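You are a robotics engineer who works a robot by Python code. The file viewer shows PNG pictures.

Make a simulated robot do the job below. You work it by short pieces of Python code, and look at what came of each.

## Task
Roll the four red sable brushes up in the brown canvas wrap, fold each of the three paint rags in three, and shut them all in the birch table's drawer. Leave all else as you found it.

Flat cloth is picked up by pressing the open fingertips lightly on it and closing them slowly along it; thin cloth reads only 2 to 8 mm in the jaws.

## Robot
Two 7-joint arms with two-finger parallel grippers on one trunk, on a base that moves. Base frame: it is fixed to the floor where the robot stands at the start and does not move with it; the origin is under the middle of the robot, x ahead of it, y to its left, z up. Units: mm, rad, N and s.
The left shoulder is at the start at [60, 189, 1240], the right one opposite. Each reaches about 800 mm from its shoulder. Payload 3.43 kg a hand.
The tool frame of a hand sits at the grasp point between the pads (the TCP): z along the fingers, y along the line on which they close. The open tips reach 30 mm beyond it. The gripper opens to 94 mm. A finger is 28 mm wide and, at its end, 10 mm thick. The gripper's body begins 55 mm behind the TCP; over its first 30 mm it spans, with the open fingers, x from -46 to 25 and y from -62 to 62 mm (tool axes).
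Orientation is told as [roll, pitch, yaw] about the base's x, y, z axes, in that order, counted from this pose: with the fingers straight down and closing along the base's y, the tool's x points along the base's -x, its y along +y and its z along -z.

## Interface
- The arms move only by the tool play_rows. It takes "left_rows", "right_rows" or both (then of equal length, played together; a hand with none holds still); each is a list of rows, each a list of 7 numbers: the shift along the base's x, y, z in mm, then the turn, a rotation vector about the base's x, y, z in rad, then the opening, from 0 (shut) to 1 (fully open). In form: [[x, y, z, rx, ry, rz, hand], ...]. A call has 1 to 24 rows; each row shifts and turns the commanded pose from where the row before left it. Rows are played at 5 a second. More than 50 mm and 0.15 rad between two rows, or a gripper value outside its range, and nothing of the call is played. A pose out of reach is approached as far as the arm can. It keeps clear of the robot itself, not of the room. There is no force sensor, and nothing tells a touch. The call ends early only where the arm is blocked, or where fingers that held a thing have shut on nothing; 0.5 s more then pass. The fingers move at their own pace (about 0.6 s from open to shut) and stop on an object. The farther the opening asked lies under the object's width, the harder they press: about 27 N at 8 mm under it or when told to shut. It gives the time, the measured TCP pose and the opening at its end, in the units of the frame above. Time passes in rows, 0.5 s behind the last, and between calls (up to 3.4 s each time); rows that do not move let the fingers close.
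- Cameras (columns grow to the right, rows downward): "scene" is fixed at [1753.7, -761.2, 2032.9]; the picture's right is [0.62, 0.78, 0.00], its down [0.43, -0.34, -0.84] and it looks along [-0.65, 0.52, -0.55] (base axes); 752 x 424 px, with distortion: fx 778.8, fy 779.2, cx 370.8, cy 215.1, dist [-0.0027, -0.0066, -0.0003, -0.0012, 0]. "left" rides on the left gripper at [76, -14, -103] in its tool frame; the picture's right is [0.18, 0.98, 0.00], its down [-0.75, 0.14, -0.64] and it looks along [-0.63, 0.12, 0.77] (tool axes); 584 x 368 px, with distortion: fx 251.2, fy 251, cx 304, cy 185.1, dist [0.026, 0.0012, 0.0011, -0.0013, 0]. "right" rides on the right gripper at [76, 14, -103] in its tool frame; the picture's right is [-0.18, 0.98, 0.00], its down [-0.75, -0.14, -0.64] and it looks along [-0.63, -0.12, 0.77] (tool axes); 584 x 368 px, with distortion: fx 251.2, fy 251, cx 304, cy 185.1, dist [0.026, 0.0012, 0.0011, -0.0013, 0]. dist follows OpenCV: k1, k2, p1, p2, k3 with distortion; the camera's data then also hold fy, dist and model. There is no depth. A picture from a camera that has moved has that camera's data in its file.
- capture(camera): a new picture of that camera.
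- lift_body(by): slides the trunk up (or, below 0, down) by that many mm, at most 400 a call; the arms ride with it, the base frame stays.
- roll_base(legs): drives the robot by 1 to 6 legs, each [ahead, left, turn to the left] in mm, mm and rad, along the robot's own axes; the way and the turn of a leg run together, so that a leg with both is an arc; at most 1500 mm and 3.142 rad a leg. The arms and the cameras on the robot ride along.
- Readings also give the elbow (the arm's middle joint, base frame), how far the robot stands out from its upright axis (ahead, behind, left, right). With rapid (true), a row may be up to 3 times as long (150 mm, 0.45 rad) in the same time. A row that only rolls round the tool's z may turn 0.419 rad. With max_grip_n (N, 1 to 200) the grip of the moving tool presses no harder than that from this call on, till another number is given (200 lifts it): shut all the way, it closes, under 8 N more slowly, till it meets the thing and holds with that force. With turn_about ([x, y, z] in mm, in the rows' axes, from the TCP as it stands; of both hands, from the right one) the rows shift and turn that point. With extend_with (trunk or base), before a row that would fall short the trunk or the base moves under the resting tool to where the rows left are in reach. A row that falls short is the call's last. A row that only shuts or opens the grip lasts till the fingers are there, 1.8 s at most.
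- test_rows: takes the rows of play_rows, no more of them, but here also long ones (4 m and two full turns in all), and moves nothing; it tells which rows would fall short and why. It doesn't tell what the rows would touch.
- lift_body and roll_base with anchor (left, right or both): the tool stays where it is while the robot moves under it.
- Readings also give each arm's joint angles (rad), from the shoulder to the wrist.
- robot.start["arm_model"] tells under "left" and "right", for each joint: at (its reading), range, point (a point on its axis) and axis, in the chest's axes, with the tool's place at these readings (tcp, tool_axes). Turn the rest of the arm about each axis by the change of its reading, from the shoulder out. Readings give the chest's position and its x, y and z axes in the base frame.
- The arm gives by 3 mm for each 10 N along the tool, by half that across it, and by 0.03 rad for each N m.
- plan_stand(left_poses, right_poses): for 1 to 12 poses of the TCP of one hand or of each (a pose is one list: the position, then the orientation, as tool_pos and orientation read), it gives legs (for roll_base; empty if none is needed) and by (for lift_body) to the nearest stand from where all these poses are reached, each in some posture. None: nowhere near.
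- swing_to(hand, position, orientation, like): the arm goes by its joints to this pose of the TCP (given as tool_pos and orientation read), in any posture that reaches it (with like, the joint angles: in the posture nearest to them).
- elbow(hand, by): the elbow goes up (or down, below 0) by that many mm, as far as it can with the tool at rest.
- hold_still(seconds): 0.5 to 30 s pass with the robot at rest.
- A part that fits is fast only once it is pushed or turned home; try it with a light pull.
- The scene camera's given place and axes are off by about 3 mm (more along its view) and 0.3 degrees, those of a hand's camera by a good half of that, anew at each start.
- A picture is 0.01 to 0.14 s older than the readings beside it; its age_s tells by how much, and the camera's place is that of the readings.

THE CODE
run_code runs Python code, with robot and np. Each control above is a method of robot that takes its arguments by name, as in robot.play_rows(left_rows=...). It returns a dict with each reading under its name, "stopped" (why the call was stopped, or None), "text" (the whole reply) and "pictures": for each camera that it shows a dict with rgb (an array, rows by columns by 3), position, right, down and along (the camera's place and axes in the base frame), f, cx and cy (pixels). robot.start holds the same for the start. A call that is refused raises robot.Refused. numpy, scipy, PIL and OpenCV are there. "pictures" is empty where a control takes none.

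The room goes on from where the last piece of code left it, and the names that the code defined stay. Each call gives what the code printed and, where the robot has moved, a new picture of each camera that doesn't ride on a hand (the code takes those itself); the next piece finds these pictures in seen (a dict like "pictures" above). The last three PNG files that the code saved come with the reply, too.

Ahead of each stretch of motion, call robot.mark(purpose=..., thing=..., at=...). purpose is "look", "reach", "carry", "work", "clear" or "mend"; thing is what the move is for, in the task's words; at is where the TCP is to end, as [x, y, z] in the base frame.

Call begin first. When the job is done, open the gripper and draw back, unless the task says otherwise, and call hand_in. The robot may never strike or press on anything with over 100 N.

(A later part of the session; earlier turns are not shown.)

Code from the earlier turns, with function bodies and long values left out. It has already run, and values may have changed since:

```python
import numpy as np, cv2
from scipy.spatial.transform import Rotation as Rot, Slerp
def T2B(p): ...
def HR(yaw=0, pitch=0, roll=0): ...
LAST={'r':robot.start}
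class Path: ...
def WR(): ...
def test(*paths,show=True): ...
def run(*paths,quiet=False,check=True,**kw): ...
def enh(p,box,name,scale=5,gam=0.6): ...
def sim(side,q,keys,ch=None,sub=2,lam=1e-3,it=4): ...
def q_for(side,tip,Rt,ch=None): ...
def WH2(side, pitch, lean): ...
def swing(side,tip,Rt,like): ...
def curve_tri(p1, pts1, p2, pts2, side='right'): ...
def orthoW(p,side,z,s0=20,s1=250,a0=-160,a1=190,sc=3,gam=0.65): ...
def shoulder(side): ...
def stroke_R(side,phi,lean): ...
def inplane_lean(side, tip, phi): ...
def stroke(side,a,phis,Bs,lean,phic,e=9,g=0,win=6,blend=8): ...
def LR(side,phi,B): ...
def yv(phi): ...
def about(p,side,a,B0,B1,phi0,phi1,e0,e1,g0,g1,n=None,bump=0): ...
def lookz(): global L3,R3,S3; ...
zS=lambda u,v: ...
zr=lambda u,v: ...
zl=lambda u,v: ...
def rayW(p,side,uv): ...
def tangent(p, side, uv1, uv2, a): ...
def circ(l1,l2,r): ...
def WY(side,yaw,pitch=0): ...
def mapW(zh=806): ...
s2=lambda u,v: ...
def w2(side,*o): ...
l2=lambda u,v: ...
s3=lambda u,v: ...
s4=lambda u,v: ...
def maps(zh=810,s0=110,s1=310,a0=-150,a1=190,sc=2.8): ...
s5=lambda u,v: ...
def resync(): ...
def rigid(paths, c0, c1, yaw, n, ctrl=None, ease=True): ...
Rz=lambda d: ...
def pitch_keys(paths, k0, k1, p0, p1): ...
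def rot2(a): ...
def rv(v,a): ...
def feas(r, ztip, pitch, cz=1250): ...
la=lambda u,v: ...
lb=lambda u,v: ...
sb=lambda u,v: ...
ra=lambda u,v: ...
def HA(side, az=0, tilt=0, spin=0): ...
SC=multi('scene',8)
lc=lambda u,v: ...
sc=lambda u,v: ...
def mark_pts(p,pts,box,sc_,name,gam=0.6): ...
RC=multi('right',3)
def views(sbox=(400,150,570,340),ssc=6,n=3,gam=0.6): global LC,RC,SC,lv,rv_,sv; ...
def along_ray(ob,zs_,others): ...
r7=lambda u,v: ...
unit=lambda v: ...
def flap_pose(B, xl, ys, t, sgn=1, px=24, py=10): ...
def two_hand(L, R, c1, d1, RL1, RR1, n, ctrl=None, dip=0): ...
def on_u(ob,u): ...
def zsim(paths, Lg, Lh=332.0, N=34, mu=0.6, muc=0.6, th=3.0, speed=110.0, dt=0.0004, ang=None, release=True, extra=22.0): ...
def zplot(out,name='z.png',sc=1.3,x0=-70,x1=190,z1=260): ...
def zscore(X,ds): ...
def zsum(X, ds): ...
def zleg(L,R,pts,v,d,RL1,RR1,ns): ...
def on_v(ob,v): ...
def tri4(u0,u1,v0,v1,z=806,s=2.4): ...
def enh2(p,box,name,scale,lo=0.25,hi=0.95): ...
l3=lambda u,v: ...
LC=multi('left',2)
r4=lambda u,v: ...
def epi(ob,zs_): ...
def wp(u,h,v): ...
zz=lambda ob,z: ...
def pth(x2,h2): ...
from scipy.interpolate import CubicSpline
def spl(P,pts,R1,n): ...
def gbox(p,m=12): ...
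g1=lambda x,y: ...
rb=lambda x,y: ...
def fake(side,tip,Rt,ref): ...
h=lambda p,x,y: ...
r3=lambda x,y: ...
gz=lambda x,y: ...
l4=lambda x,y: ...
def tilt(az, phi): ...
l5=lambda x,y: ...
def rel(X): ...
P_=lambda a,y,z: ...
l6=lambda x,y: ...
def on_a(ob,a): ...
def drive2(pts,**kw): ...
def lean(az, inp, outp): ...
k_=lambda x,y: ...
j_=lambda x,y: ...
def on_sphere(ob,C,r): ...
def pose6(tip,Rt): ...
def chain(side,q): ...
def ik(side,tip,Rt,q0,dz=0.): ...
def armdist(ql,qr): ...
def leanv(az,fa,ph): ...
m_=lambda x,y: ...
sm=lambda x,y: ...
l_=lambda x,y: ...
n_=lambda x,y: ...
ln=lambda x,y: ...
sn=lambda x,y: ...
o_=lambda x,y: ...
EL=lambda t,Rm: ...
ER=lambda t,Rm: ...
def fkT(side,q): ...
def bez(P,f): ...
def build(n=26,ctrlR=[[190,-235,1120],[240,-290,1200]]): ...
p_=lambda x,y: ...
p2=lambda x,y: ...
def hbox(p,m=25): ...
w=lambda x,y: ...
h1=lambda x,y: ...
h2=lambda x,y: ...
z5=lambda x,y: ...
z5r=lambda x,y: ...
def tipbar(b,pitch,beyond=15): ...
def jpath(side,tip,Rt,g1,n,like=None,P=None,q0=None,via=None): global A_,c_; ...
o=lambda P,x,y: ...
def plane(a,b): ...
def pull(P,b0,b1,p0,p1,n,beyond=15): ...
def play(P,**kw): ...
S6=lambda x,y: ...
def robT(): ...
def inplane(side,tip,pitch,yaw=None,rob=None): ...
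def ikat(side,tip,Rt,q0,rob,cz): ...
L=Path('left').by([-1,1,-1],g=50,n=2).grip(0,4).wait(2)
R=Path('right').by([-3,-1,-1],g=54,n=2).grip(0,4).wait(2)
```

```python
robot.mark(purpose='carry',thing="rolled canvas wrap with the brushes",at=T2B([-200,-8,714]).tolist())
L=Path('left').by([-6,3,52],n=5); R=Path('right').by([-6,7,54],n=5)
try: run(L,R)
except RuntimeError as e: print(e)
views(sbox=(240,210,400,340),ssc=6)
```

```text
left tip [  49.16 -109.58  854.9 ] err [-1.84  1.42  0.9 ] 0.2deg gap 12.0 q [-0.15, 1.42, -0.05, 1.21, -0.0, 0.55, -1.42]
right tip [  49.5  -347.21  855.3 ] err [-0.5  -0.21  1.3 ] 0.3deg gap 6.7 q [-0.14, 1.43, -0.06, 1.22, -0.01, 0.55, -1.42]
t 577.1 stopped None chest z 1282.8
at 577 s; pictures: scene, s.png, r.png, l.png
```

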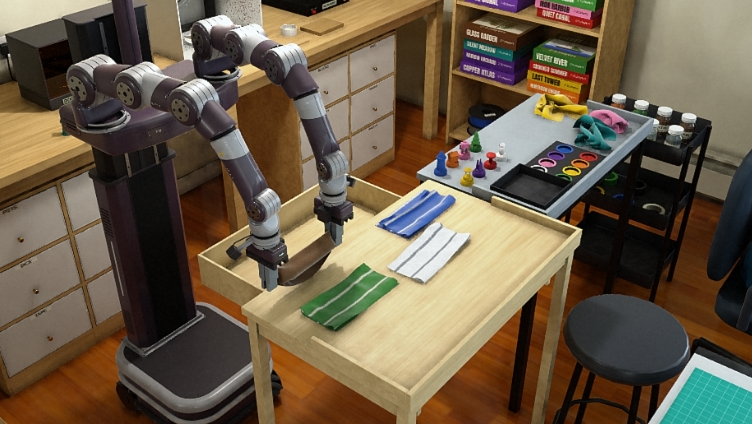

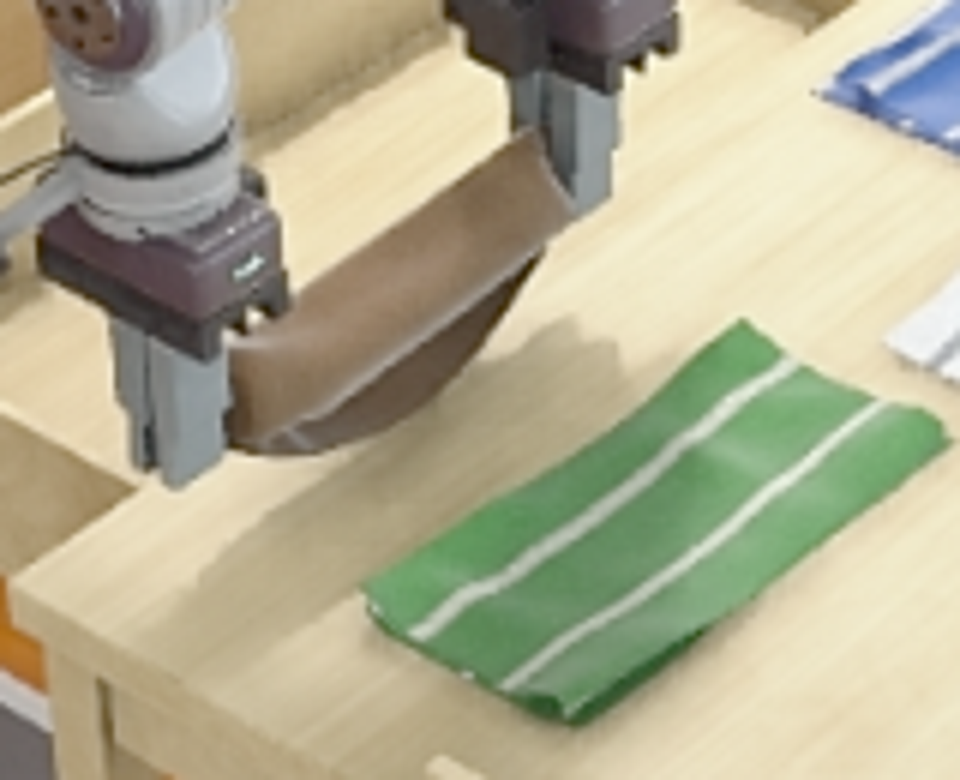

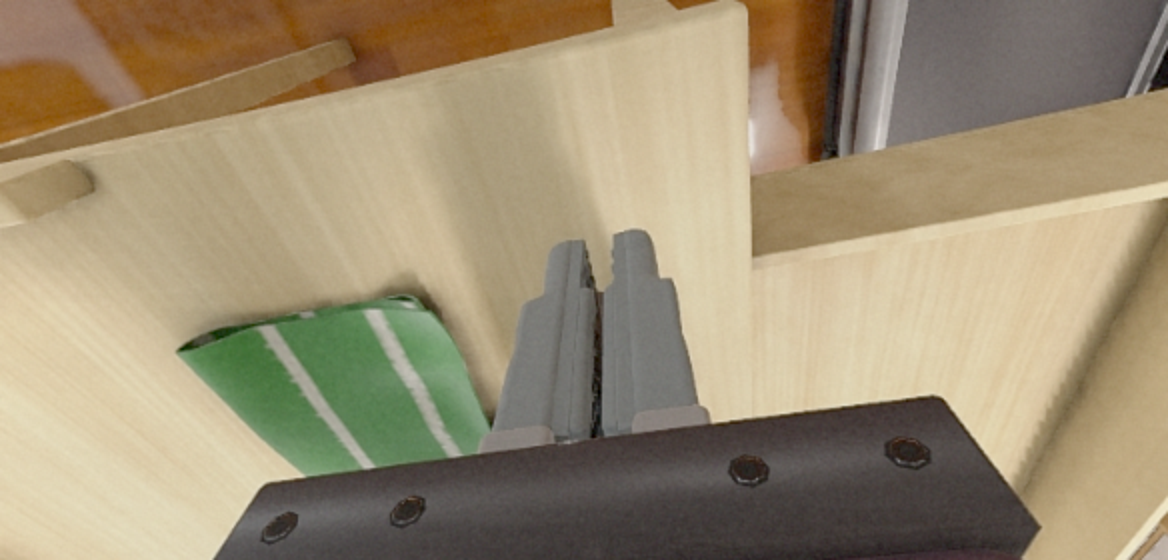

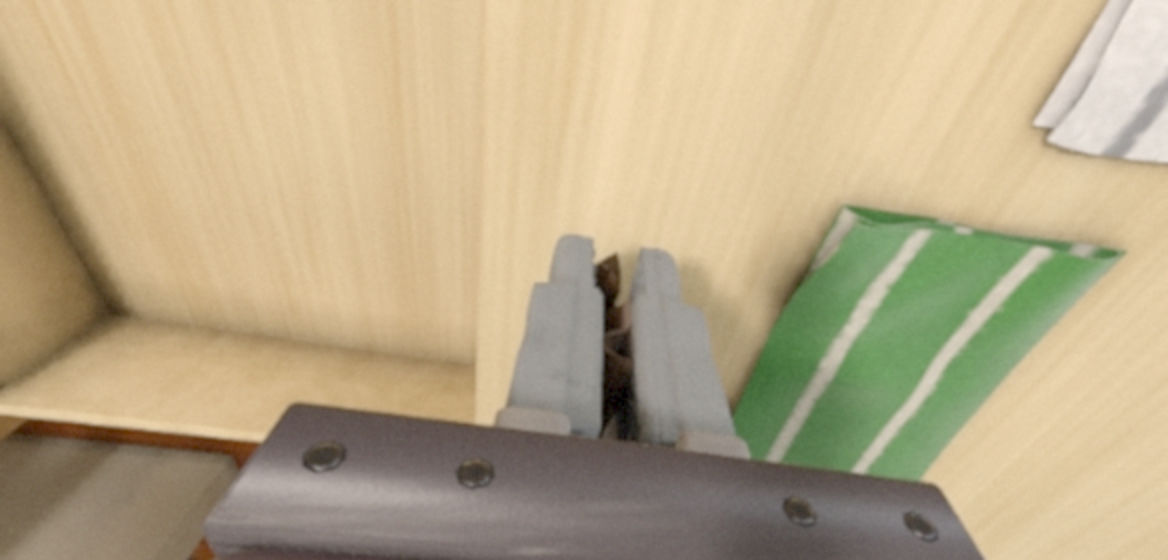

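```python
def pair(L,R,pts,pitches,n,d1=None,g=None,ease=0.5):
    # centre of the two tips follows a spline; each hand leans in its own arm's plane
    pl,pr=L.cur[0],R.cur[0]; c0=(pl+pr)/2; d0=pl-pr; d1=d0 if d1 is None else np.array(d1,float)
    X=np.array([c0]+[np.array(p,float) for p in pts]); s=np.r_[0,np.cumsum(np.linalg.norm(np.diff(X,axis=0),axis=1))]; s/=s[-1]
    c=CubicSpline(s,X) if len(X)>2 else (lambda f:X[0]+(X[1]-X[0])*f)
    g0=(L.cur[2],R.cur[2])
    for i in range(1,n+1):
        f=i/n; f=(1-ease)*f+ease*(3*f*f-2*f**3); cc=c(f); d=d0+(d1-d0)*f; pt=np.interp(f,s,pitches)
        for P,sg,gg in ((L,1,g0[0]),(R,-1,g0[1])):
            t=cc+sg*d/2; P.k.append((t,inplane(P.side,t,pt),gg if g is None else gg+(g-gg)*f))
def simshow(*paths,every=3):
    out=[]
    for P in paths:
        s_=sim(P.side,LAST['r'][P.side+'_joint angles'],P.k); out.append(s_); print(P.side); print(s_[(len(s_)-1)%every::every].round(2))
    if len(out)==2: print('armdist',min(armdist(a[:7],b[:7]) for a,b in zip(*out)).round(0))
L=Path('left'); R=Path('right')
pair(L,R,[(-30,-195,850),(-105,-148,803),(-158,-128,730),(-196,-127,692)],[0,0,-5,-10,-4],19,d1=(4,236,1))
simshow(L,R); ok=test(L,R)
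if ok:
    try: run(L,R)
    except RuntimeError as e: print(e)
    views(sbox=(190,160,400,320),ssc=5); LR2=LC; RR2=RC; SR2=SC
```

```text
left
[[-0.15  1.41 -0.04  1.25  0.    0.52 -1.43  0.  ]
 [-0.12  1.29  0.04  1.46  0.    0.36 -1.45  0.  ]
 [-0.07  1.21  0.14  1.65  0.01  0.12 -1.52  0.  ]
 [ 0.01  0.86  0.98  1.21  0.25  0.01 -1.83  0.  ]
 [ 0.08  0.79  1.58  0.62  0.27  0.01 -1.92  0.  ]
 [ 0.11  0.98  1.62  0.46 -0.05 -0.06 -1.63  0.  ]
 [ 0.12  1.12  1.55  0.44 -0.08 -0.03 -1.61  0.  ]]
right
[[-0.15  1.41 -0.05  1.26 -0.    0.52 -1.42  0.  ]
 [-0.2   1.3   0.02  1.45 -0.01  0.37 -1.37  0.  ]
 [-0.29  1.24  0.1   1.61 -0.01  0.17 -1.27  0.  ]
 [-0.41  1.05  0.63  1.37 -0.25  0.01 -0.92  0.  ]
 [-0.5   0.93  1.26  0.8  -0.27  0.01 -0.8   0.  ]
 [-0.57  1.07  1.41  0.5  -0.26  0.01 -0.75  0.  ]
 [-0.62  1.22  1.24  0.6  -0.22  0.01 -0.74  0.  ]]
armdist 236.0
every row is in reach
left tip [-195.47   -7.55  694.27] err [-1.47  1.45  1.77] 0.2deg gap 12.2 q [0.12, 1.55, 0.41, 1.55, 0.01, -0.44, -1.7]
right tip [-199.85 -246.17  692.57] err [-1.85 -1.17  1.07] 0.4deg gap 6.7 q [-0.62, 1.58, 0.31, 1.46, 0.03, -0.28, -0.98]
t 581.4 stopped None chest z 1283.1
at 581 s; pictures: scene, s.png, r.png, l.png
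```

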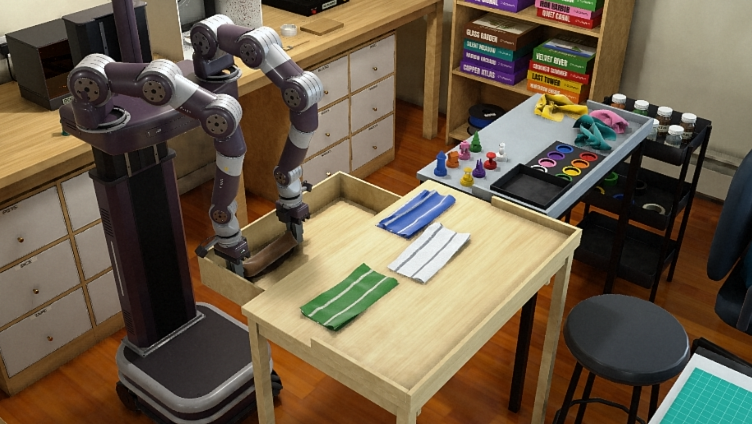

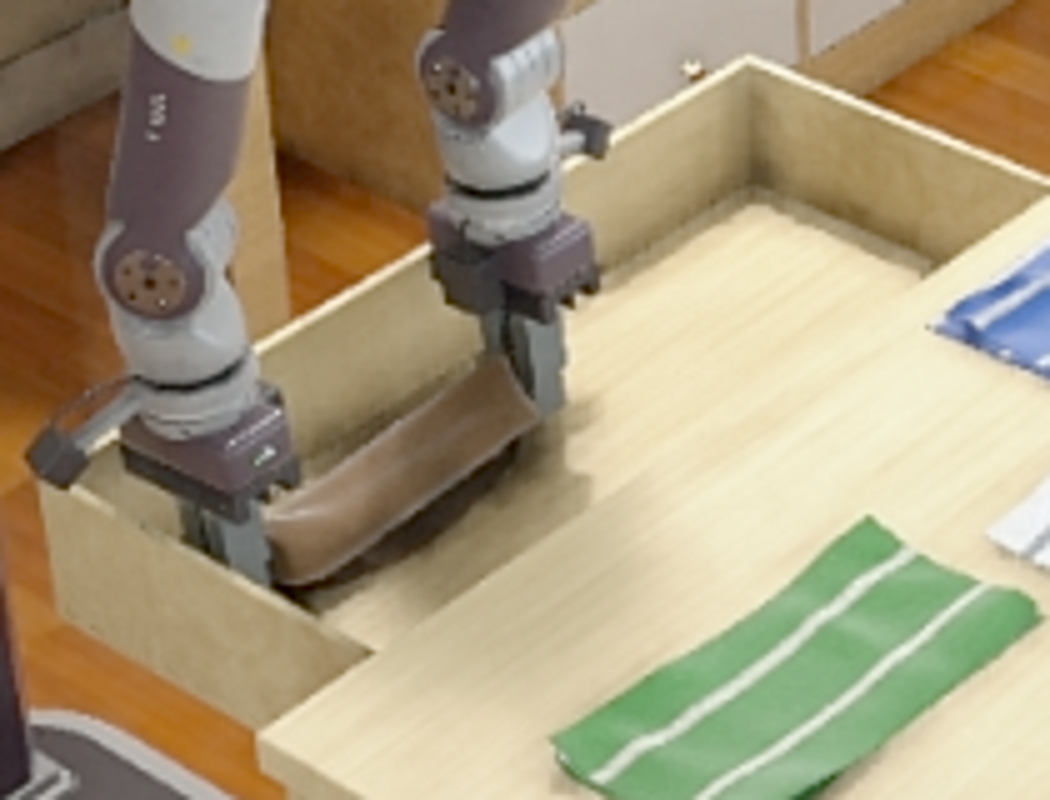

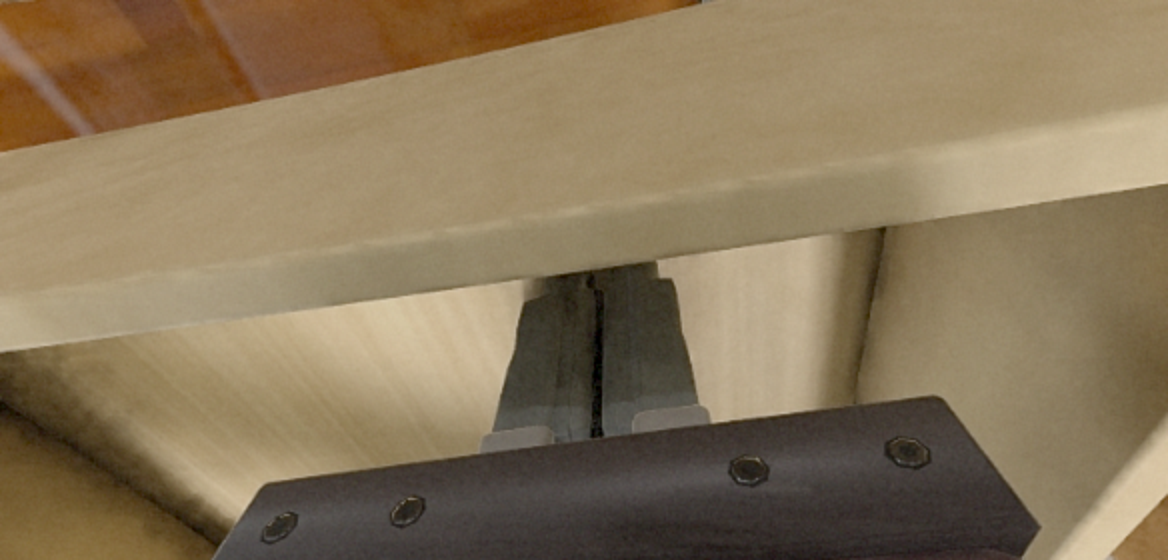

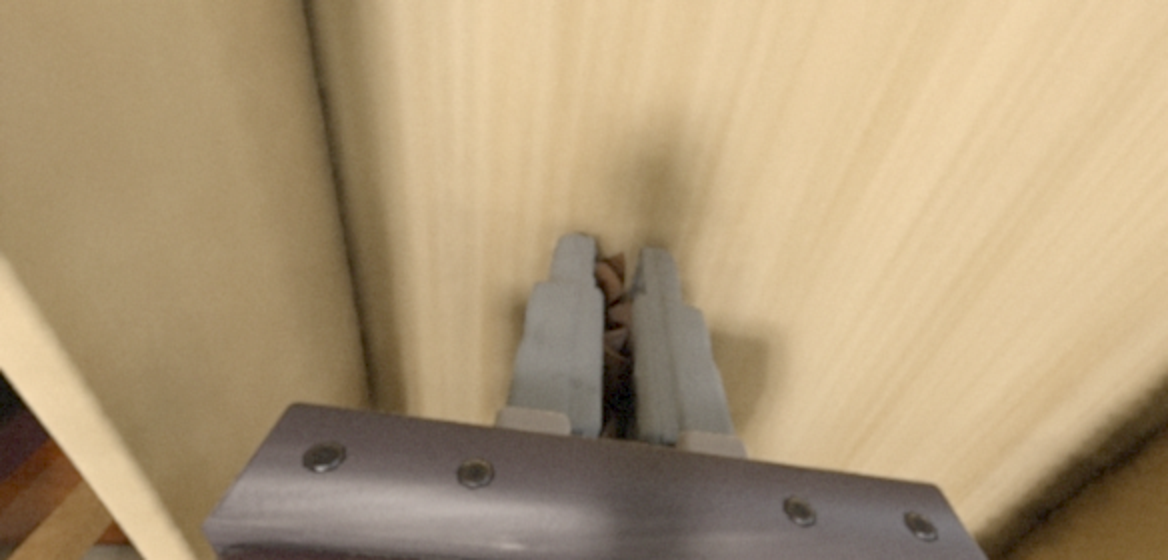

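```python
print('L rim',zz(lv(8,258),775),zz(lv(200,555),775))
for u in (-270,-273,-276): print(u,on_u(lv(305,0),u).round(0),on_u(lv(375,400),u).round(0))
print('R rim',zz(rv_(1165,408),773),zz(rv_(1070,555),773))
for u in (-275,-278,-281): print(u,on_u(rv_(884,230),u).round(0),on_u(rv_(857,398),u).round(0))
for z in (676,680,684): print(z,'back',zz(lv(1160,378),z),zz(lv(985,535),z),zz(rv_(2,405),z),zz(rv_(215,540),z))
```

```text
L rim [-269.   32.  775.] [-269.  -23.  775.]
-270 [-270.   48.  689.] [-270.  -72.  685.]
-273 [-273.   47.  681.] [-273.  -80.  677.]
-276 [-276.   45.  673.] [-276.  -89.  669.]
R rim [-281. -265.  773.] [-284. -227.  773.]
-275 [-275. -252.  696.] [-275. -193.  701.]
-278 [-278. -248.  689.] [-278. -186.  694.]
-281 [-281. -244.  682.] [-281. -178.  687.]
676 back [ 51. -30. 676.] [  56. -151.  676.] [  79. -211.  676.] [ 70. -91. 676.]
680 back [ 44. -27. 680.] [  49. -145.  680.] [  71. -214.  680.] [ 62. -98. 680.]
684 back [ 36. -25. 684.] [  42. -139.  684.] [  63. -218.  684.] [  54. -104.  684.]
at 581 s; pictures: none, as the robot has not moved
```

```python
L=Path('left').to([-199,-9,684],HR(-90),n=3); R=Path('right').to([-204,-245,682],HR(90),n=3)
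try: run(L,R)
except RuntimeError as e: print(e)
robot.mark(purpose='clear',thing="rolled canvas wrap with the brushes",at=T2B([-190,-9,830]).tolist())
L=Path('left').grip(22,1).grip(62,3).by([0,4,45],n=3,ease=False).by([14,-6,70],n=3); R=Path('right').grip(20,1).grip(62,3).by([0,-4,45],n=3,ease=False).by([14,-6,70],n=3)
try: run(L,R)
except RuntimeError as e: print(e)
views(sbox=(190,160,400,320),ssc=5); LR3=LC; RR3=RC; SR3=SC
```

```text
left tip [-200.91   -6.84  685.9 ] err [-1.91  2.16  1.9 ] 0.4deg gap 12.2 q [0.12, 1.58, 0.38, 1.51, 0.02, -0.33, -1.71]
right tip [-206.1  -245.86  683.5 ] err [-2.1  -0.86  1.5 ] 0.6deg gap 6.7 q [-0.63, 1.62, 0.28, 1.41, 0.04, -0.16, -0.97]
t 582.5 stopped None chest z 1283.1
left tip [-186.55  -11.06  800.6 ] err [-1.55 -0.06  1.6 ] 0.2deg gap 61.9 q [0.1, 1.19, 0.43, 1.84, 0.0, -0.32, -1.68]
right tip [-191.04 -254.54  797.8 ] err [-1.04  0.46  0.8 ] 0.2deg gap 62.4 q [-0.57, 1.28, 0.23, 1.82, 0.0, -0.19, -1.0]
t 585.7 stopped None chest z 1286.7
at 586 s; pictures: scene, s.png, r.png, l.png
```

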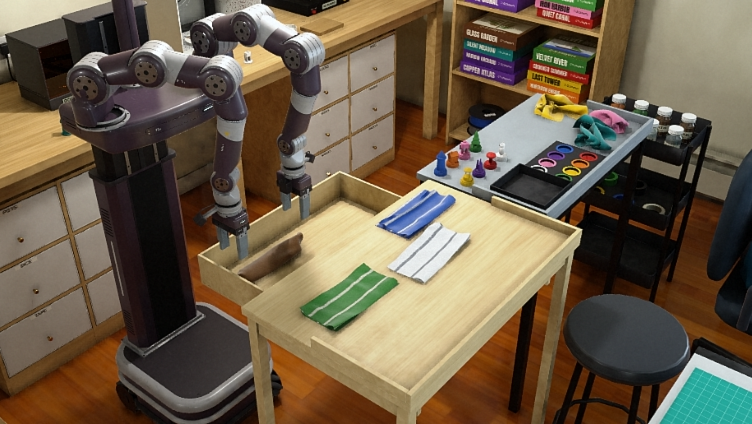

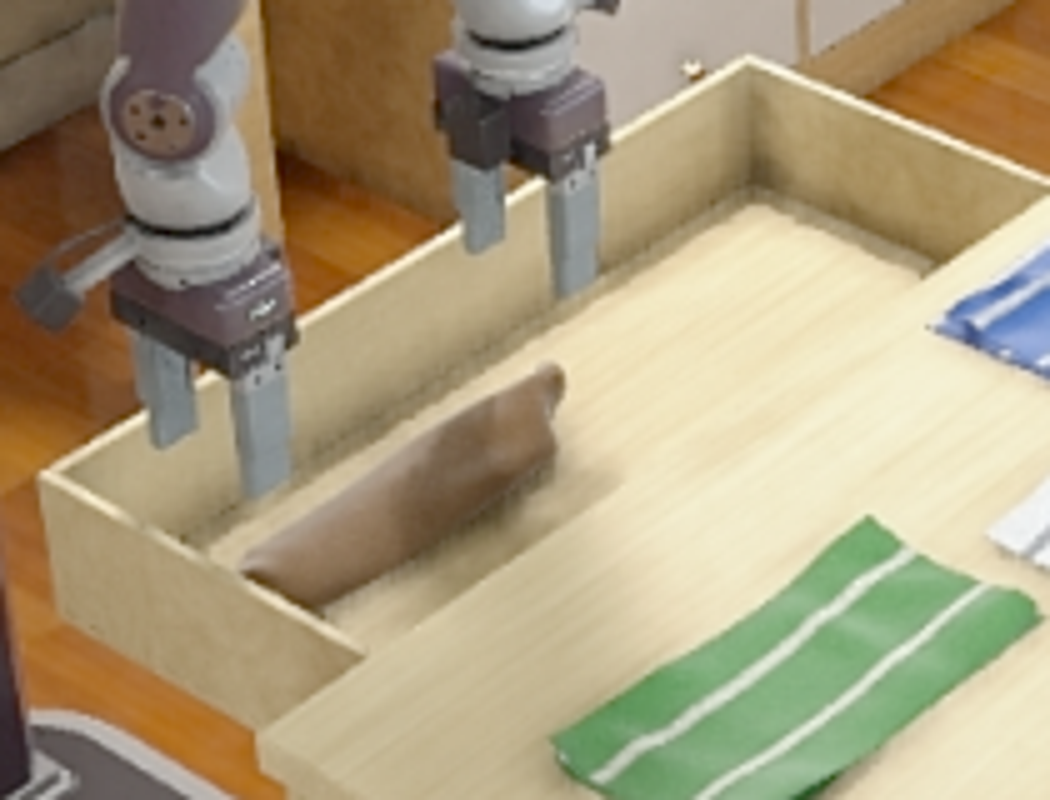

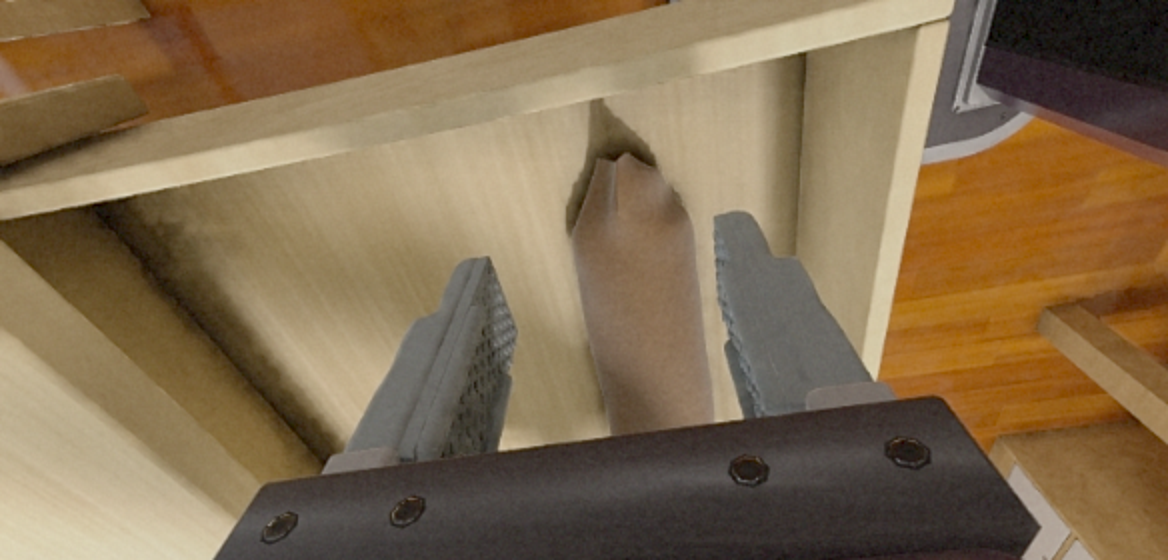

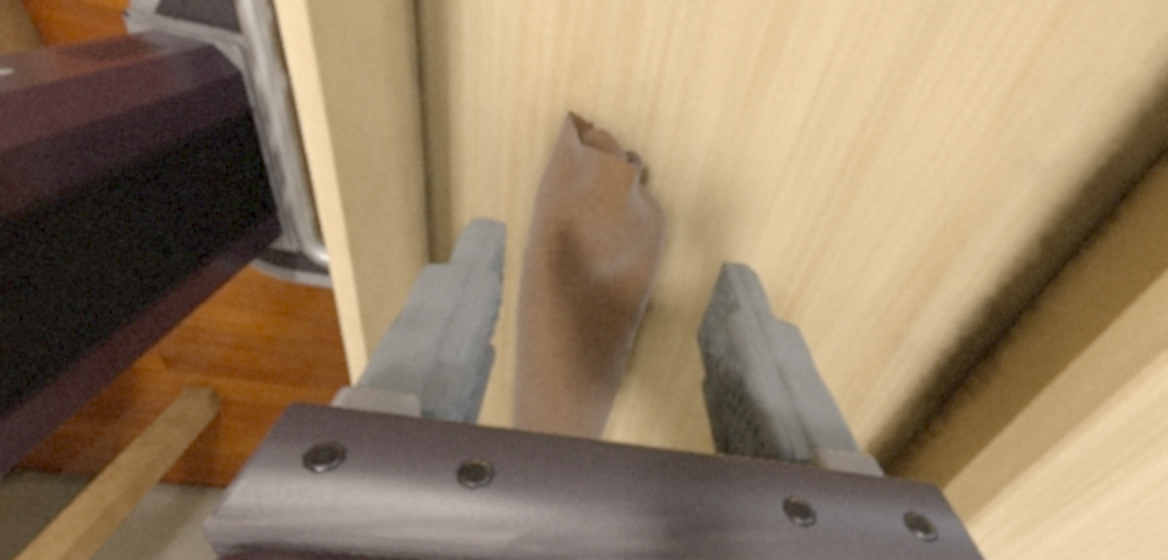

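```python
def azR(side,tip,pitch,rob=None,k=1.):
    rob=robT() if rob is None else np.array(rob,float); s=1 if side=='left' else -1
    d=np.array(tip[:2])-(rob+[60,189*s]); return Rz(k*np.degrees(np.arctan2(d[1],d[0])))@HR(-90*s,pitch)
def pair2(L,R,pts,pitches,n,d1=None,g=None,ease=0.5,ori=azR,blend=0.6):
    pl,pr=L.cur[0],R.cur[0]; c0=(pl+pr)/2; d0=pl-pr; d1=d0 if d1 is None else np.array(d1,float)
    X=np.array([c0]+[np.array(p,float) for p in pts]); s=np.r_[0,np.cumsum(np.linalg.norm(np.diff(X,axis=0),axis=1))]; s/=s[-1]
    c=CubicSpline(s,X) if len(X)>2 else (lambda f:X[0]+(X[1]-X[0])*f)
    g0=(L.cur[2],R.cur[2]); off={P.side:Rot.from_matrix(P.cur[1]@ori(P.side,P.cur[0],pitches[0]).T).as_rotvec() for P in (L,R)}
    for i in range(1,n+1):
        f=i/n; f=(1-ease)*f+ease*(3*f*f-2*f**3); cc=c(f); d=d0+(d1-d0)*f; pt=np.interp(f,s,pitches)
        for P,sg,gg in ((L,1,g0[0]),(R,-1,g0[1])):
            t=cc+sg*d/2; P.k.append((t,Rot.from_rotvec(off[P.side]*max(0,1-f/blend)).as_matrix()@ori(P.side,t,pt),gg if g is None else gg+(g-gg)*min(1,f*1.3)))
qL=LAST['r']['left_joint angles']; qR=LAST['r']['right_joint angles']
for nm,(pl_,pr_,pt) in {'press':((180,-131,807),(178,-281,805),-28),'end':((8,-76,807),(4,-226,805),-28),'pre':((-60,-76,815),(-65,-226,815),-78),'pinch':((-8,-76,807),(-12,-226,805),-78)}.items():
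    a,ea=ik('left',pl_,azR('left',pl_,pt),qL); b,eb=ik('right',pr_,azR('right',pr_,pt),qR); print(nm,a.round(2),round(ea,1),b.round(2),round(eb,1),armdist(a,b).round(0))
L=Path('left'); R=Path('right')
pair2(L,R,[(-100,-150,850),(60,-185,868),(172,-206,835)],[0,-7,-20,-28],13,d1=(2,150,2),g=0)
simshow(L,R); test(L,R)
```

```text
press [-0.15  1.84 -0.11  0.65  0.01  0.27 -1.58] 0.0 [-0.21  1.92 -0.18  0.58 -0.    0.33 -1.57] 0.0 165.0
end [-0.08  1.31  0.31  1.54 -0.01 -0.51 -1.57] 0.0 [-0.4   1.42  0.13  1.52  0.   -0.41 -1.57] 0.0 169.0
pre [-0.09  1.76  0.59  1.26 -0.01 -1.83 -1.58] 0.0 [-0.47  1.81  0.4   1.32  0.   -1.75 -1.57] 0.0 196.0
pinch [-0.08  1.79  0.47  1.19 -0.01 -1.68 -1.57] 0.0 [-0.42  1.86  0.29  1.22  0.   -1.59 -1.57] 0.0 191.0
left
[[ 0.08  1.16  0.41  1.84 -0.01 -0.3  -1.66  0.  ]
 [-0.    1.07  0.33  1.83 -0.04 -0.21 -1.59  0.  ]
 [-0.09  1.12  0.22  1.64 -0.05 -0.11 -1.54  0.  ]
 [-0.13  1.48 -0.18  1.44 -0.92 -0.   -0.65  1.19]
 [-0.13  1.65 -0.18  1.13 -2.78 -0.05  1.19 19.96]]
right
[[-0.55  1.26  0.22  1.82  0.07 -0.18 -1.1   0.  ]
 [-0.46  1.21  0.09  1.85  0.35 -0.12 -1.57  0.  ]
 [-0.33  1.26 -0.01  1.68  0.26 -0.06 -1.78  0.  ]
 [-0.25  1.13  0.54  1.07  1.   -0.   -2.57 32.55]
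 [-0.23  1.5  -0.09  1.28  1.36 -0.02 -2.92 51.29]]
armdist 181.0
every row is in reach
at 586 s; pictures: scene
```

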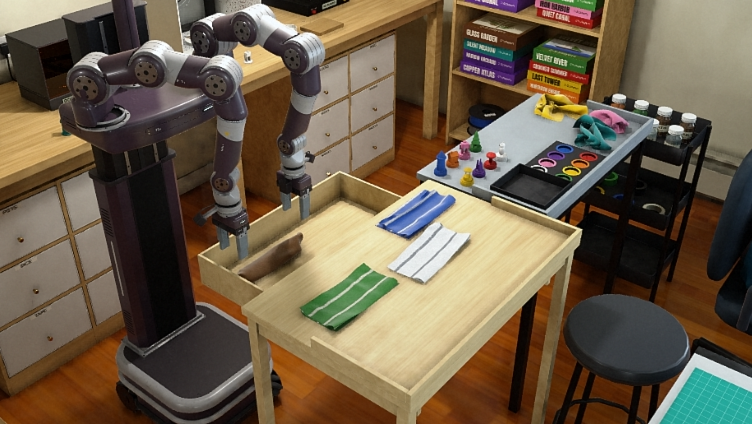

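```python
L=Path('left'); R=Path('right')
pair2(L,R,[(-100,-150,846),(60,-185,862),(178,-206,832)],[0,-16,-36,-48],13,d1=(2,150,2),g=0)
simshow(L,R,every=4)
robot.mark(purpose='reach',thing="green paint rag",at=T2B(np.array([183,-131,812])-30*L.cur[1][:,2]).tolist())
if test(L,R):
    try: run(L,R)
    except RuntimeError as e: print(e)
    views(sbox=(270,220,430,350),ssc=6); LG1=LC; RG1=RC; SG1=SC
```

```text
left
[[ 0.09  1.16  0.42  1.85 -0.02 -0.34 -1.66  0.  ]
 [-0.03  1.06  0.39  1.84 -0.04 -0.51 -1.59  0.  ]
 [-0.12  1.25  0.27  1.49 -0.01 -0.53 -1.57  0.  ]
 [-0.15  1.61  0.1   1.02 -0.01 -0.43 -1.57  0.  ]]
right
[[-0.56  1.26  0.22  1.84  0.12 -0.22 -1.14  0.  ]
 [-0.45  1.18  0.18  1.86  0.25 -0.43 -1.52  0.  ]
 [-0.26  1.35  0.09  1.55  0.   -0.51 -1.57  0.  ]
 [-0.21  1.69 -0.04  1.07  0.   -0.41 -1.57  0.  ]]
armdist 173.0
every row is in reach
left tip [ 177.44 -130.33  833.23] err [-1.56  0.67  0.23] 0.3deg gap 0.0 q [-0.15, 1.57, 0.15, 1.02, -0.0, -0.44, -1.57]
right tip [ 176.3  -281.05  831.79] err [-0.7  -0.05  0.79] 0.1deg gap 0.0 q [-0.21, 1.65, 0.02, 1.06, 0.01, -0.43, -1.57]
t 589.4 stopped None chest z 1286.6
at 589 s; pictures: scene, s.png, r.png, l.png
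```

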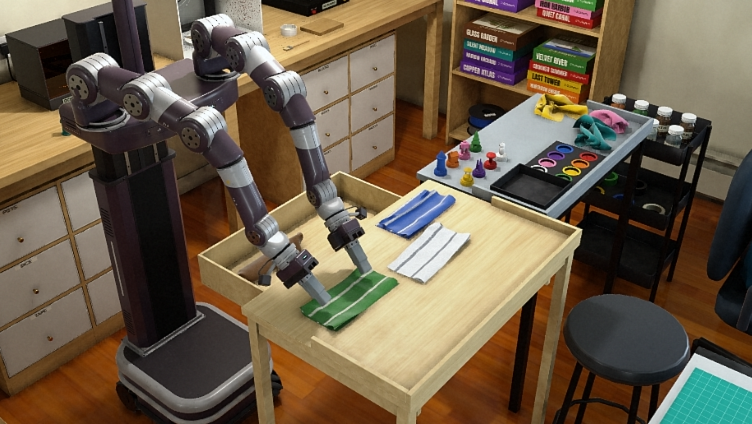

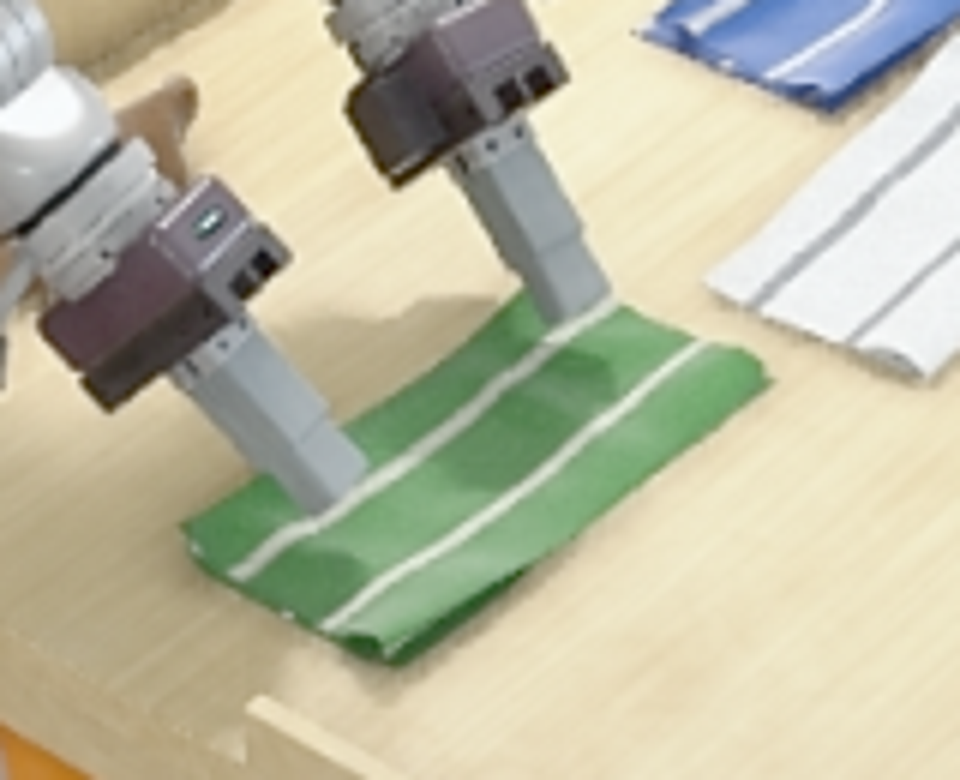

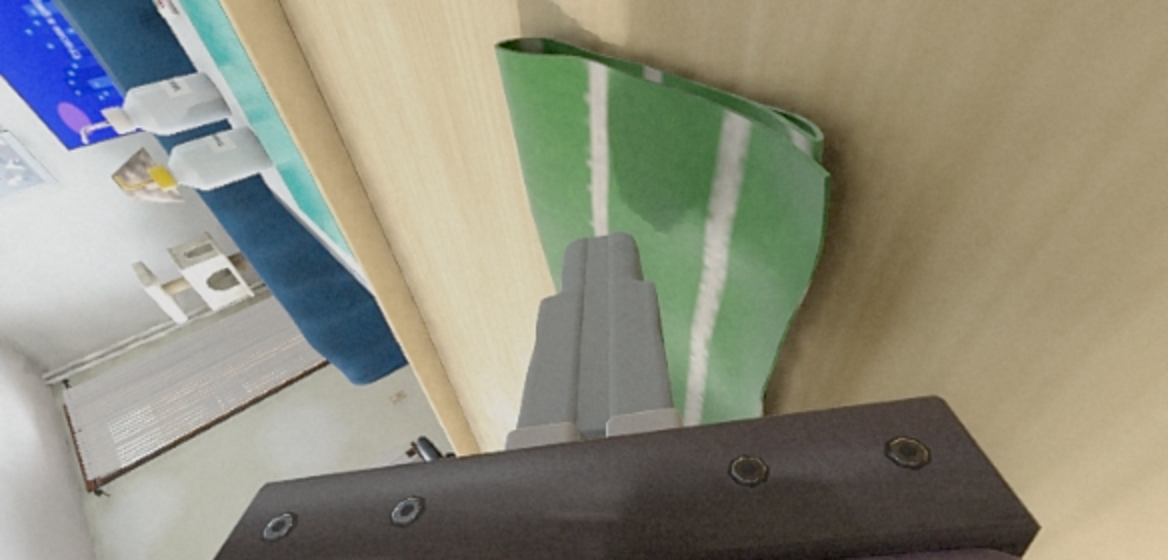

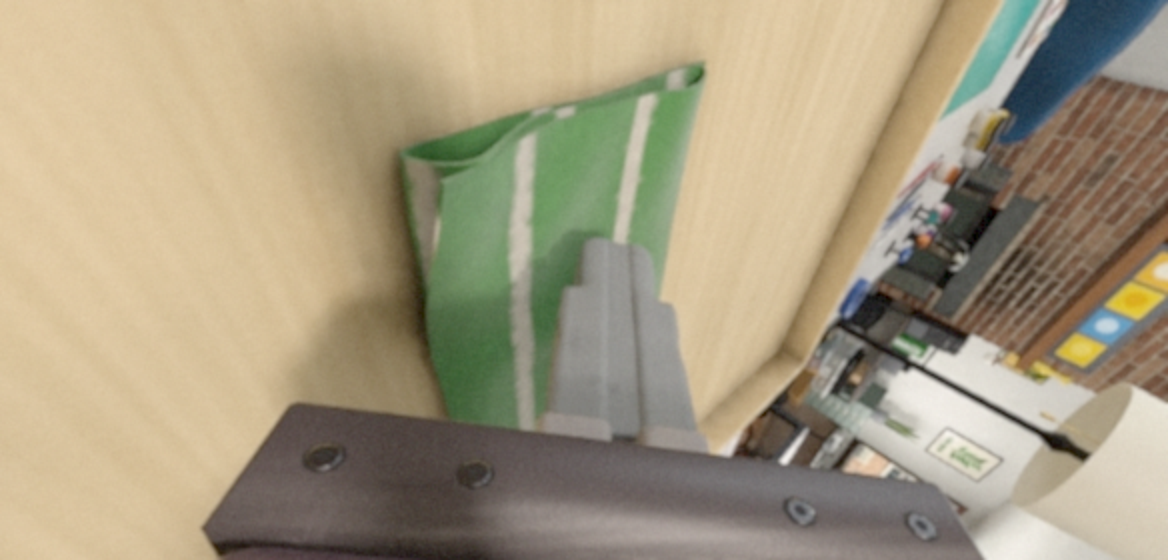

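```python
print('R near edge',[zz(rv_(*p),805) for p in [(822,135),(829,200),(800,310),(765,400)]],'far',zz(rv_(497,47),807),zz(rv_(550,270),807))
print('L near edge',[zz(lv(*p),807) for p in [(402,153),(427,300),(447,410)]],'far',zz(lv(704,65),809))
L=Path('left'); R=Path('right')
L.to([186,-132,812],azR('left',[186,-132],-48),n=3); R.to([182,-281,810],azR('right',[182,-281],-48),n=3)
run(L,R)
```

```text
R near edge [array([ 135., -326.,  805.]), array([ 129., -314.,  805.]), array([ 127., -282.,  805.]), array([ 129., -240.,  805.])] far [ 254. -321.  807.] [ 243. -234.  807.]
L near edge [array([135., -89., 807.]), array([ 133., -129.,  807.]), array([ 132., -175.,  807.])] far [245. -87. 809.]
left tip [ 184.82 -131.49  814.1 ] err [-1.18  0.51  2.1 ] 0.3deg gap 0.0 q [-0.15, 1.69, 0.11, 0.89, 0.0, -0.39, -1.57]
right tip [ 181.22 -281.52  810.89] err [-0.78 -0.52  0.89] 0.1deg gap 0.0 q [-0.21, 1.76, -0.01, 0.93, -0.0, -0.37, -1.57]
t 590.4 stopped None chest z 1286.8
at 590 s; pictures: scene
```

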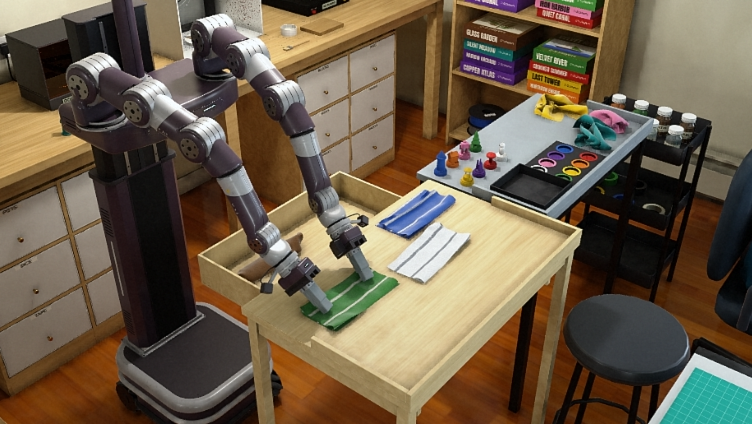

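```python
L=Path('left').by([0,0,-3],n=1); R=Path('right').by([0,0,-4],n=1)
run(L,R)
views(sbox=(270,220,430,350),ssc=6); LG2=LC; RG2=RC; SG2=SC
```

```text
left tip [ 185.14 -131.51  813.93] err [-0.86  0.49  4.93] 0.6deg gap 0.0 q [-0.15, 1.7, 0.1, 0.88, 0.0, -0.39, -1.57]
right tip [ 182.05 -280.94  810.  ] err [0.05 0.06 4.  ] 0.2deg gap 0.0 q [-0.21, 1.77, -0.02, 0.91, 0.0, -0.37, -1.57]
t 590.9 stopped None chest z 1286.9
at 591 s; pictures: scene, s.png, r.png, l.png
```

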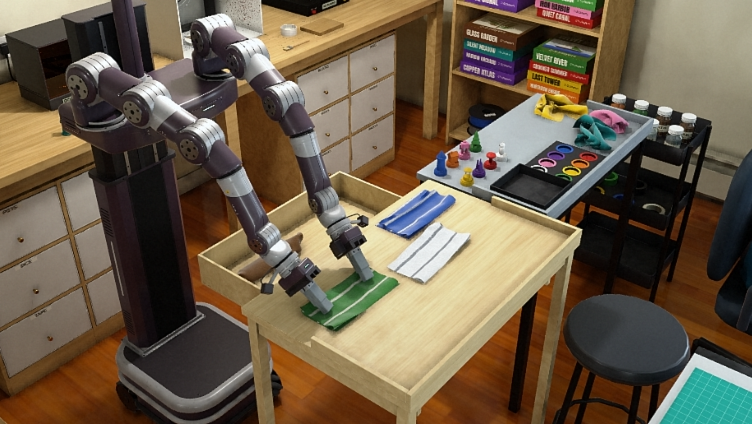

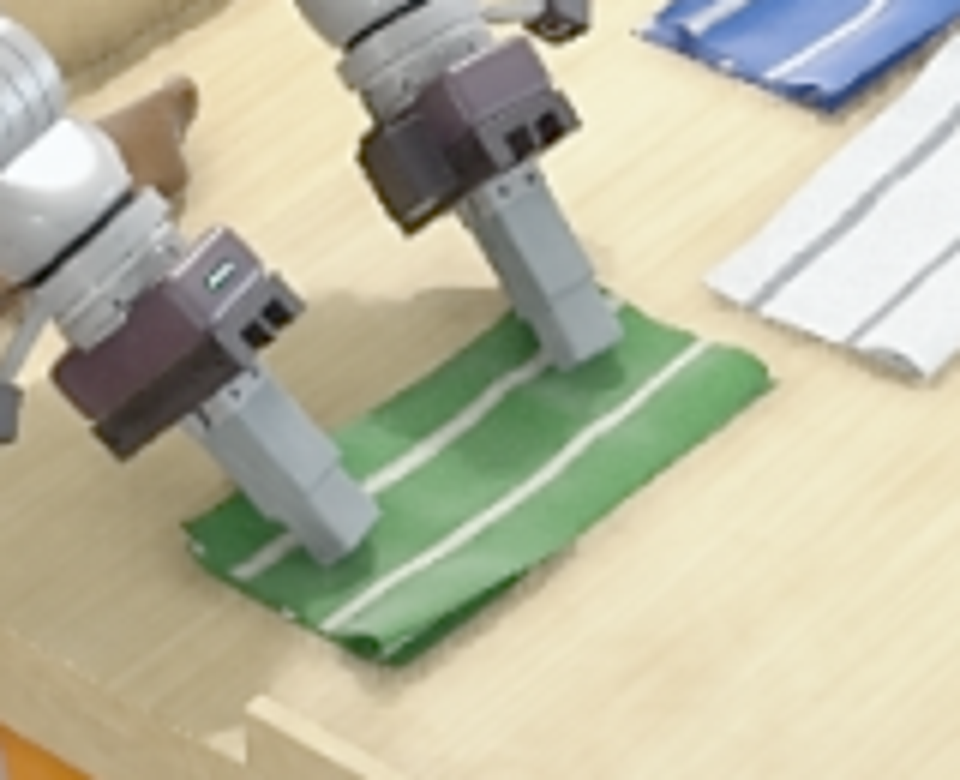

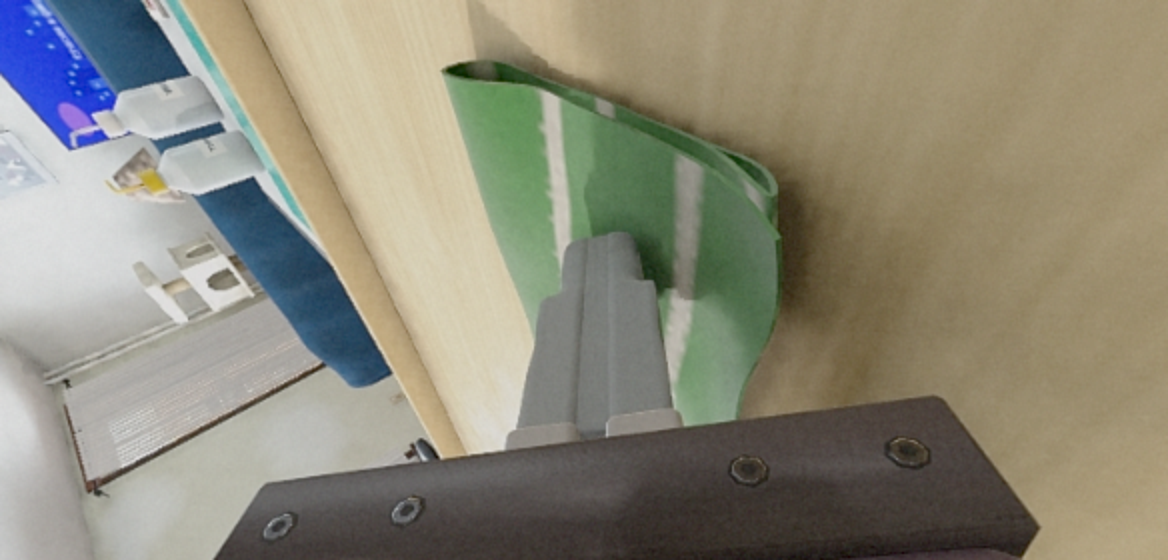

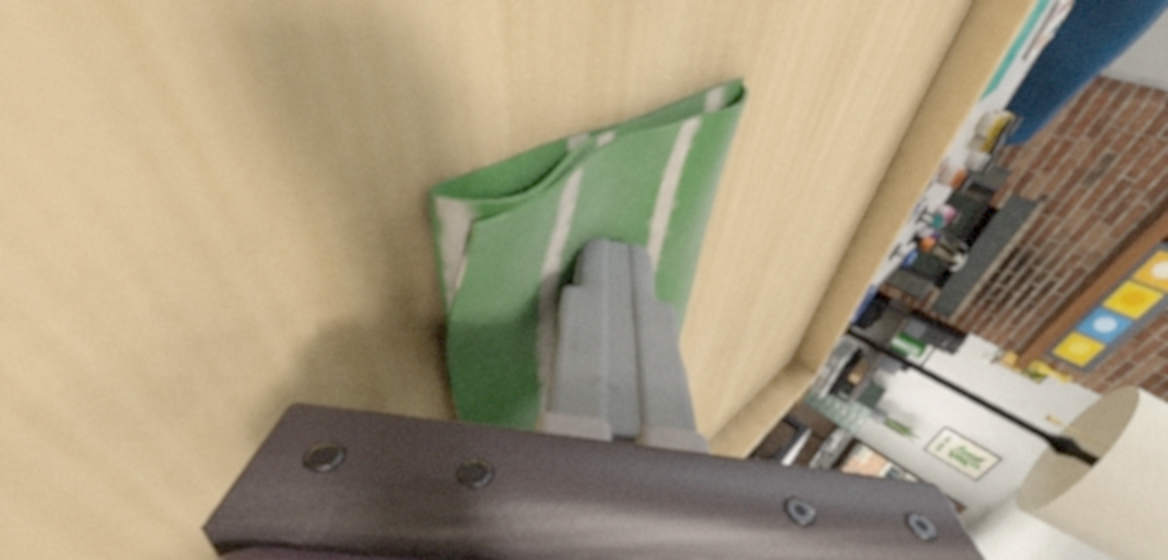

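```python
robot.mark(purpose='carry',thing="green paint rag",at=T2B(np.array([14,-80,812])-30*L.cur[1][:,2]).tolist())
L=Path('left'); R=Path('right'); c=(L.cur[0]+R.cur[0])/2; d=L.cur[0]-R.cur[0]
pair2(L,R,[c+[-30,9,0.9]],[-48,-48],4,d1=d+[0,0,0.6])
try: run(L,R)
except RuntimeError as e: print(e)
views(sbox=(270,220,430,350),ssc=6); LG3=LC; RG3=RC; SG3=SC
```

```text
left tip [ 156.42 -123.    813.56] err [0.42 0.   3.36] 0.6deg gap 0.0 q [-0.14, 1.59, 0.2, 1.03, -0.01, -0.53, -1.56]
right tip [ 153.62 -272.3   809.94] err [ 1.62 -0.3   3.34] 0.5deg gap 0.0 q [-0.24, 1.68, 0.06, 1.06, 0.02, -0.5, -1.58]
t 592.1 stopped None chest z 1286.8
at 592 s; pictures: scene, s.png, r.png, l.png
```

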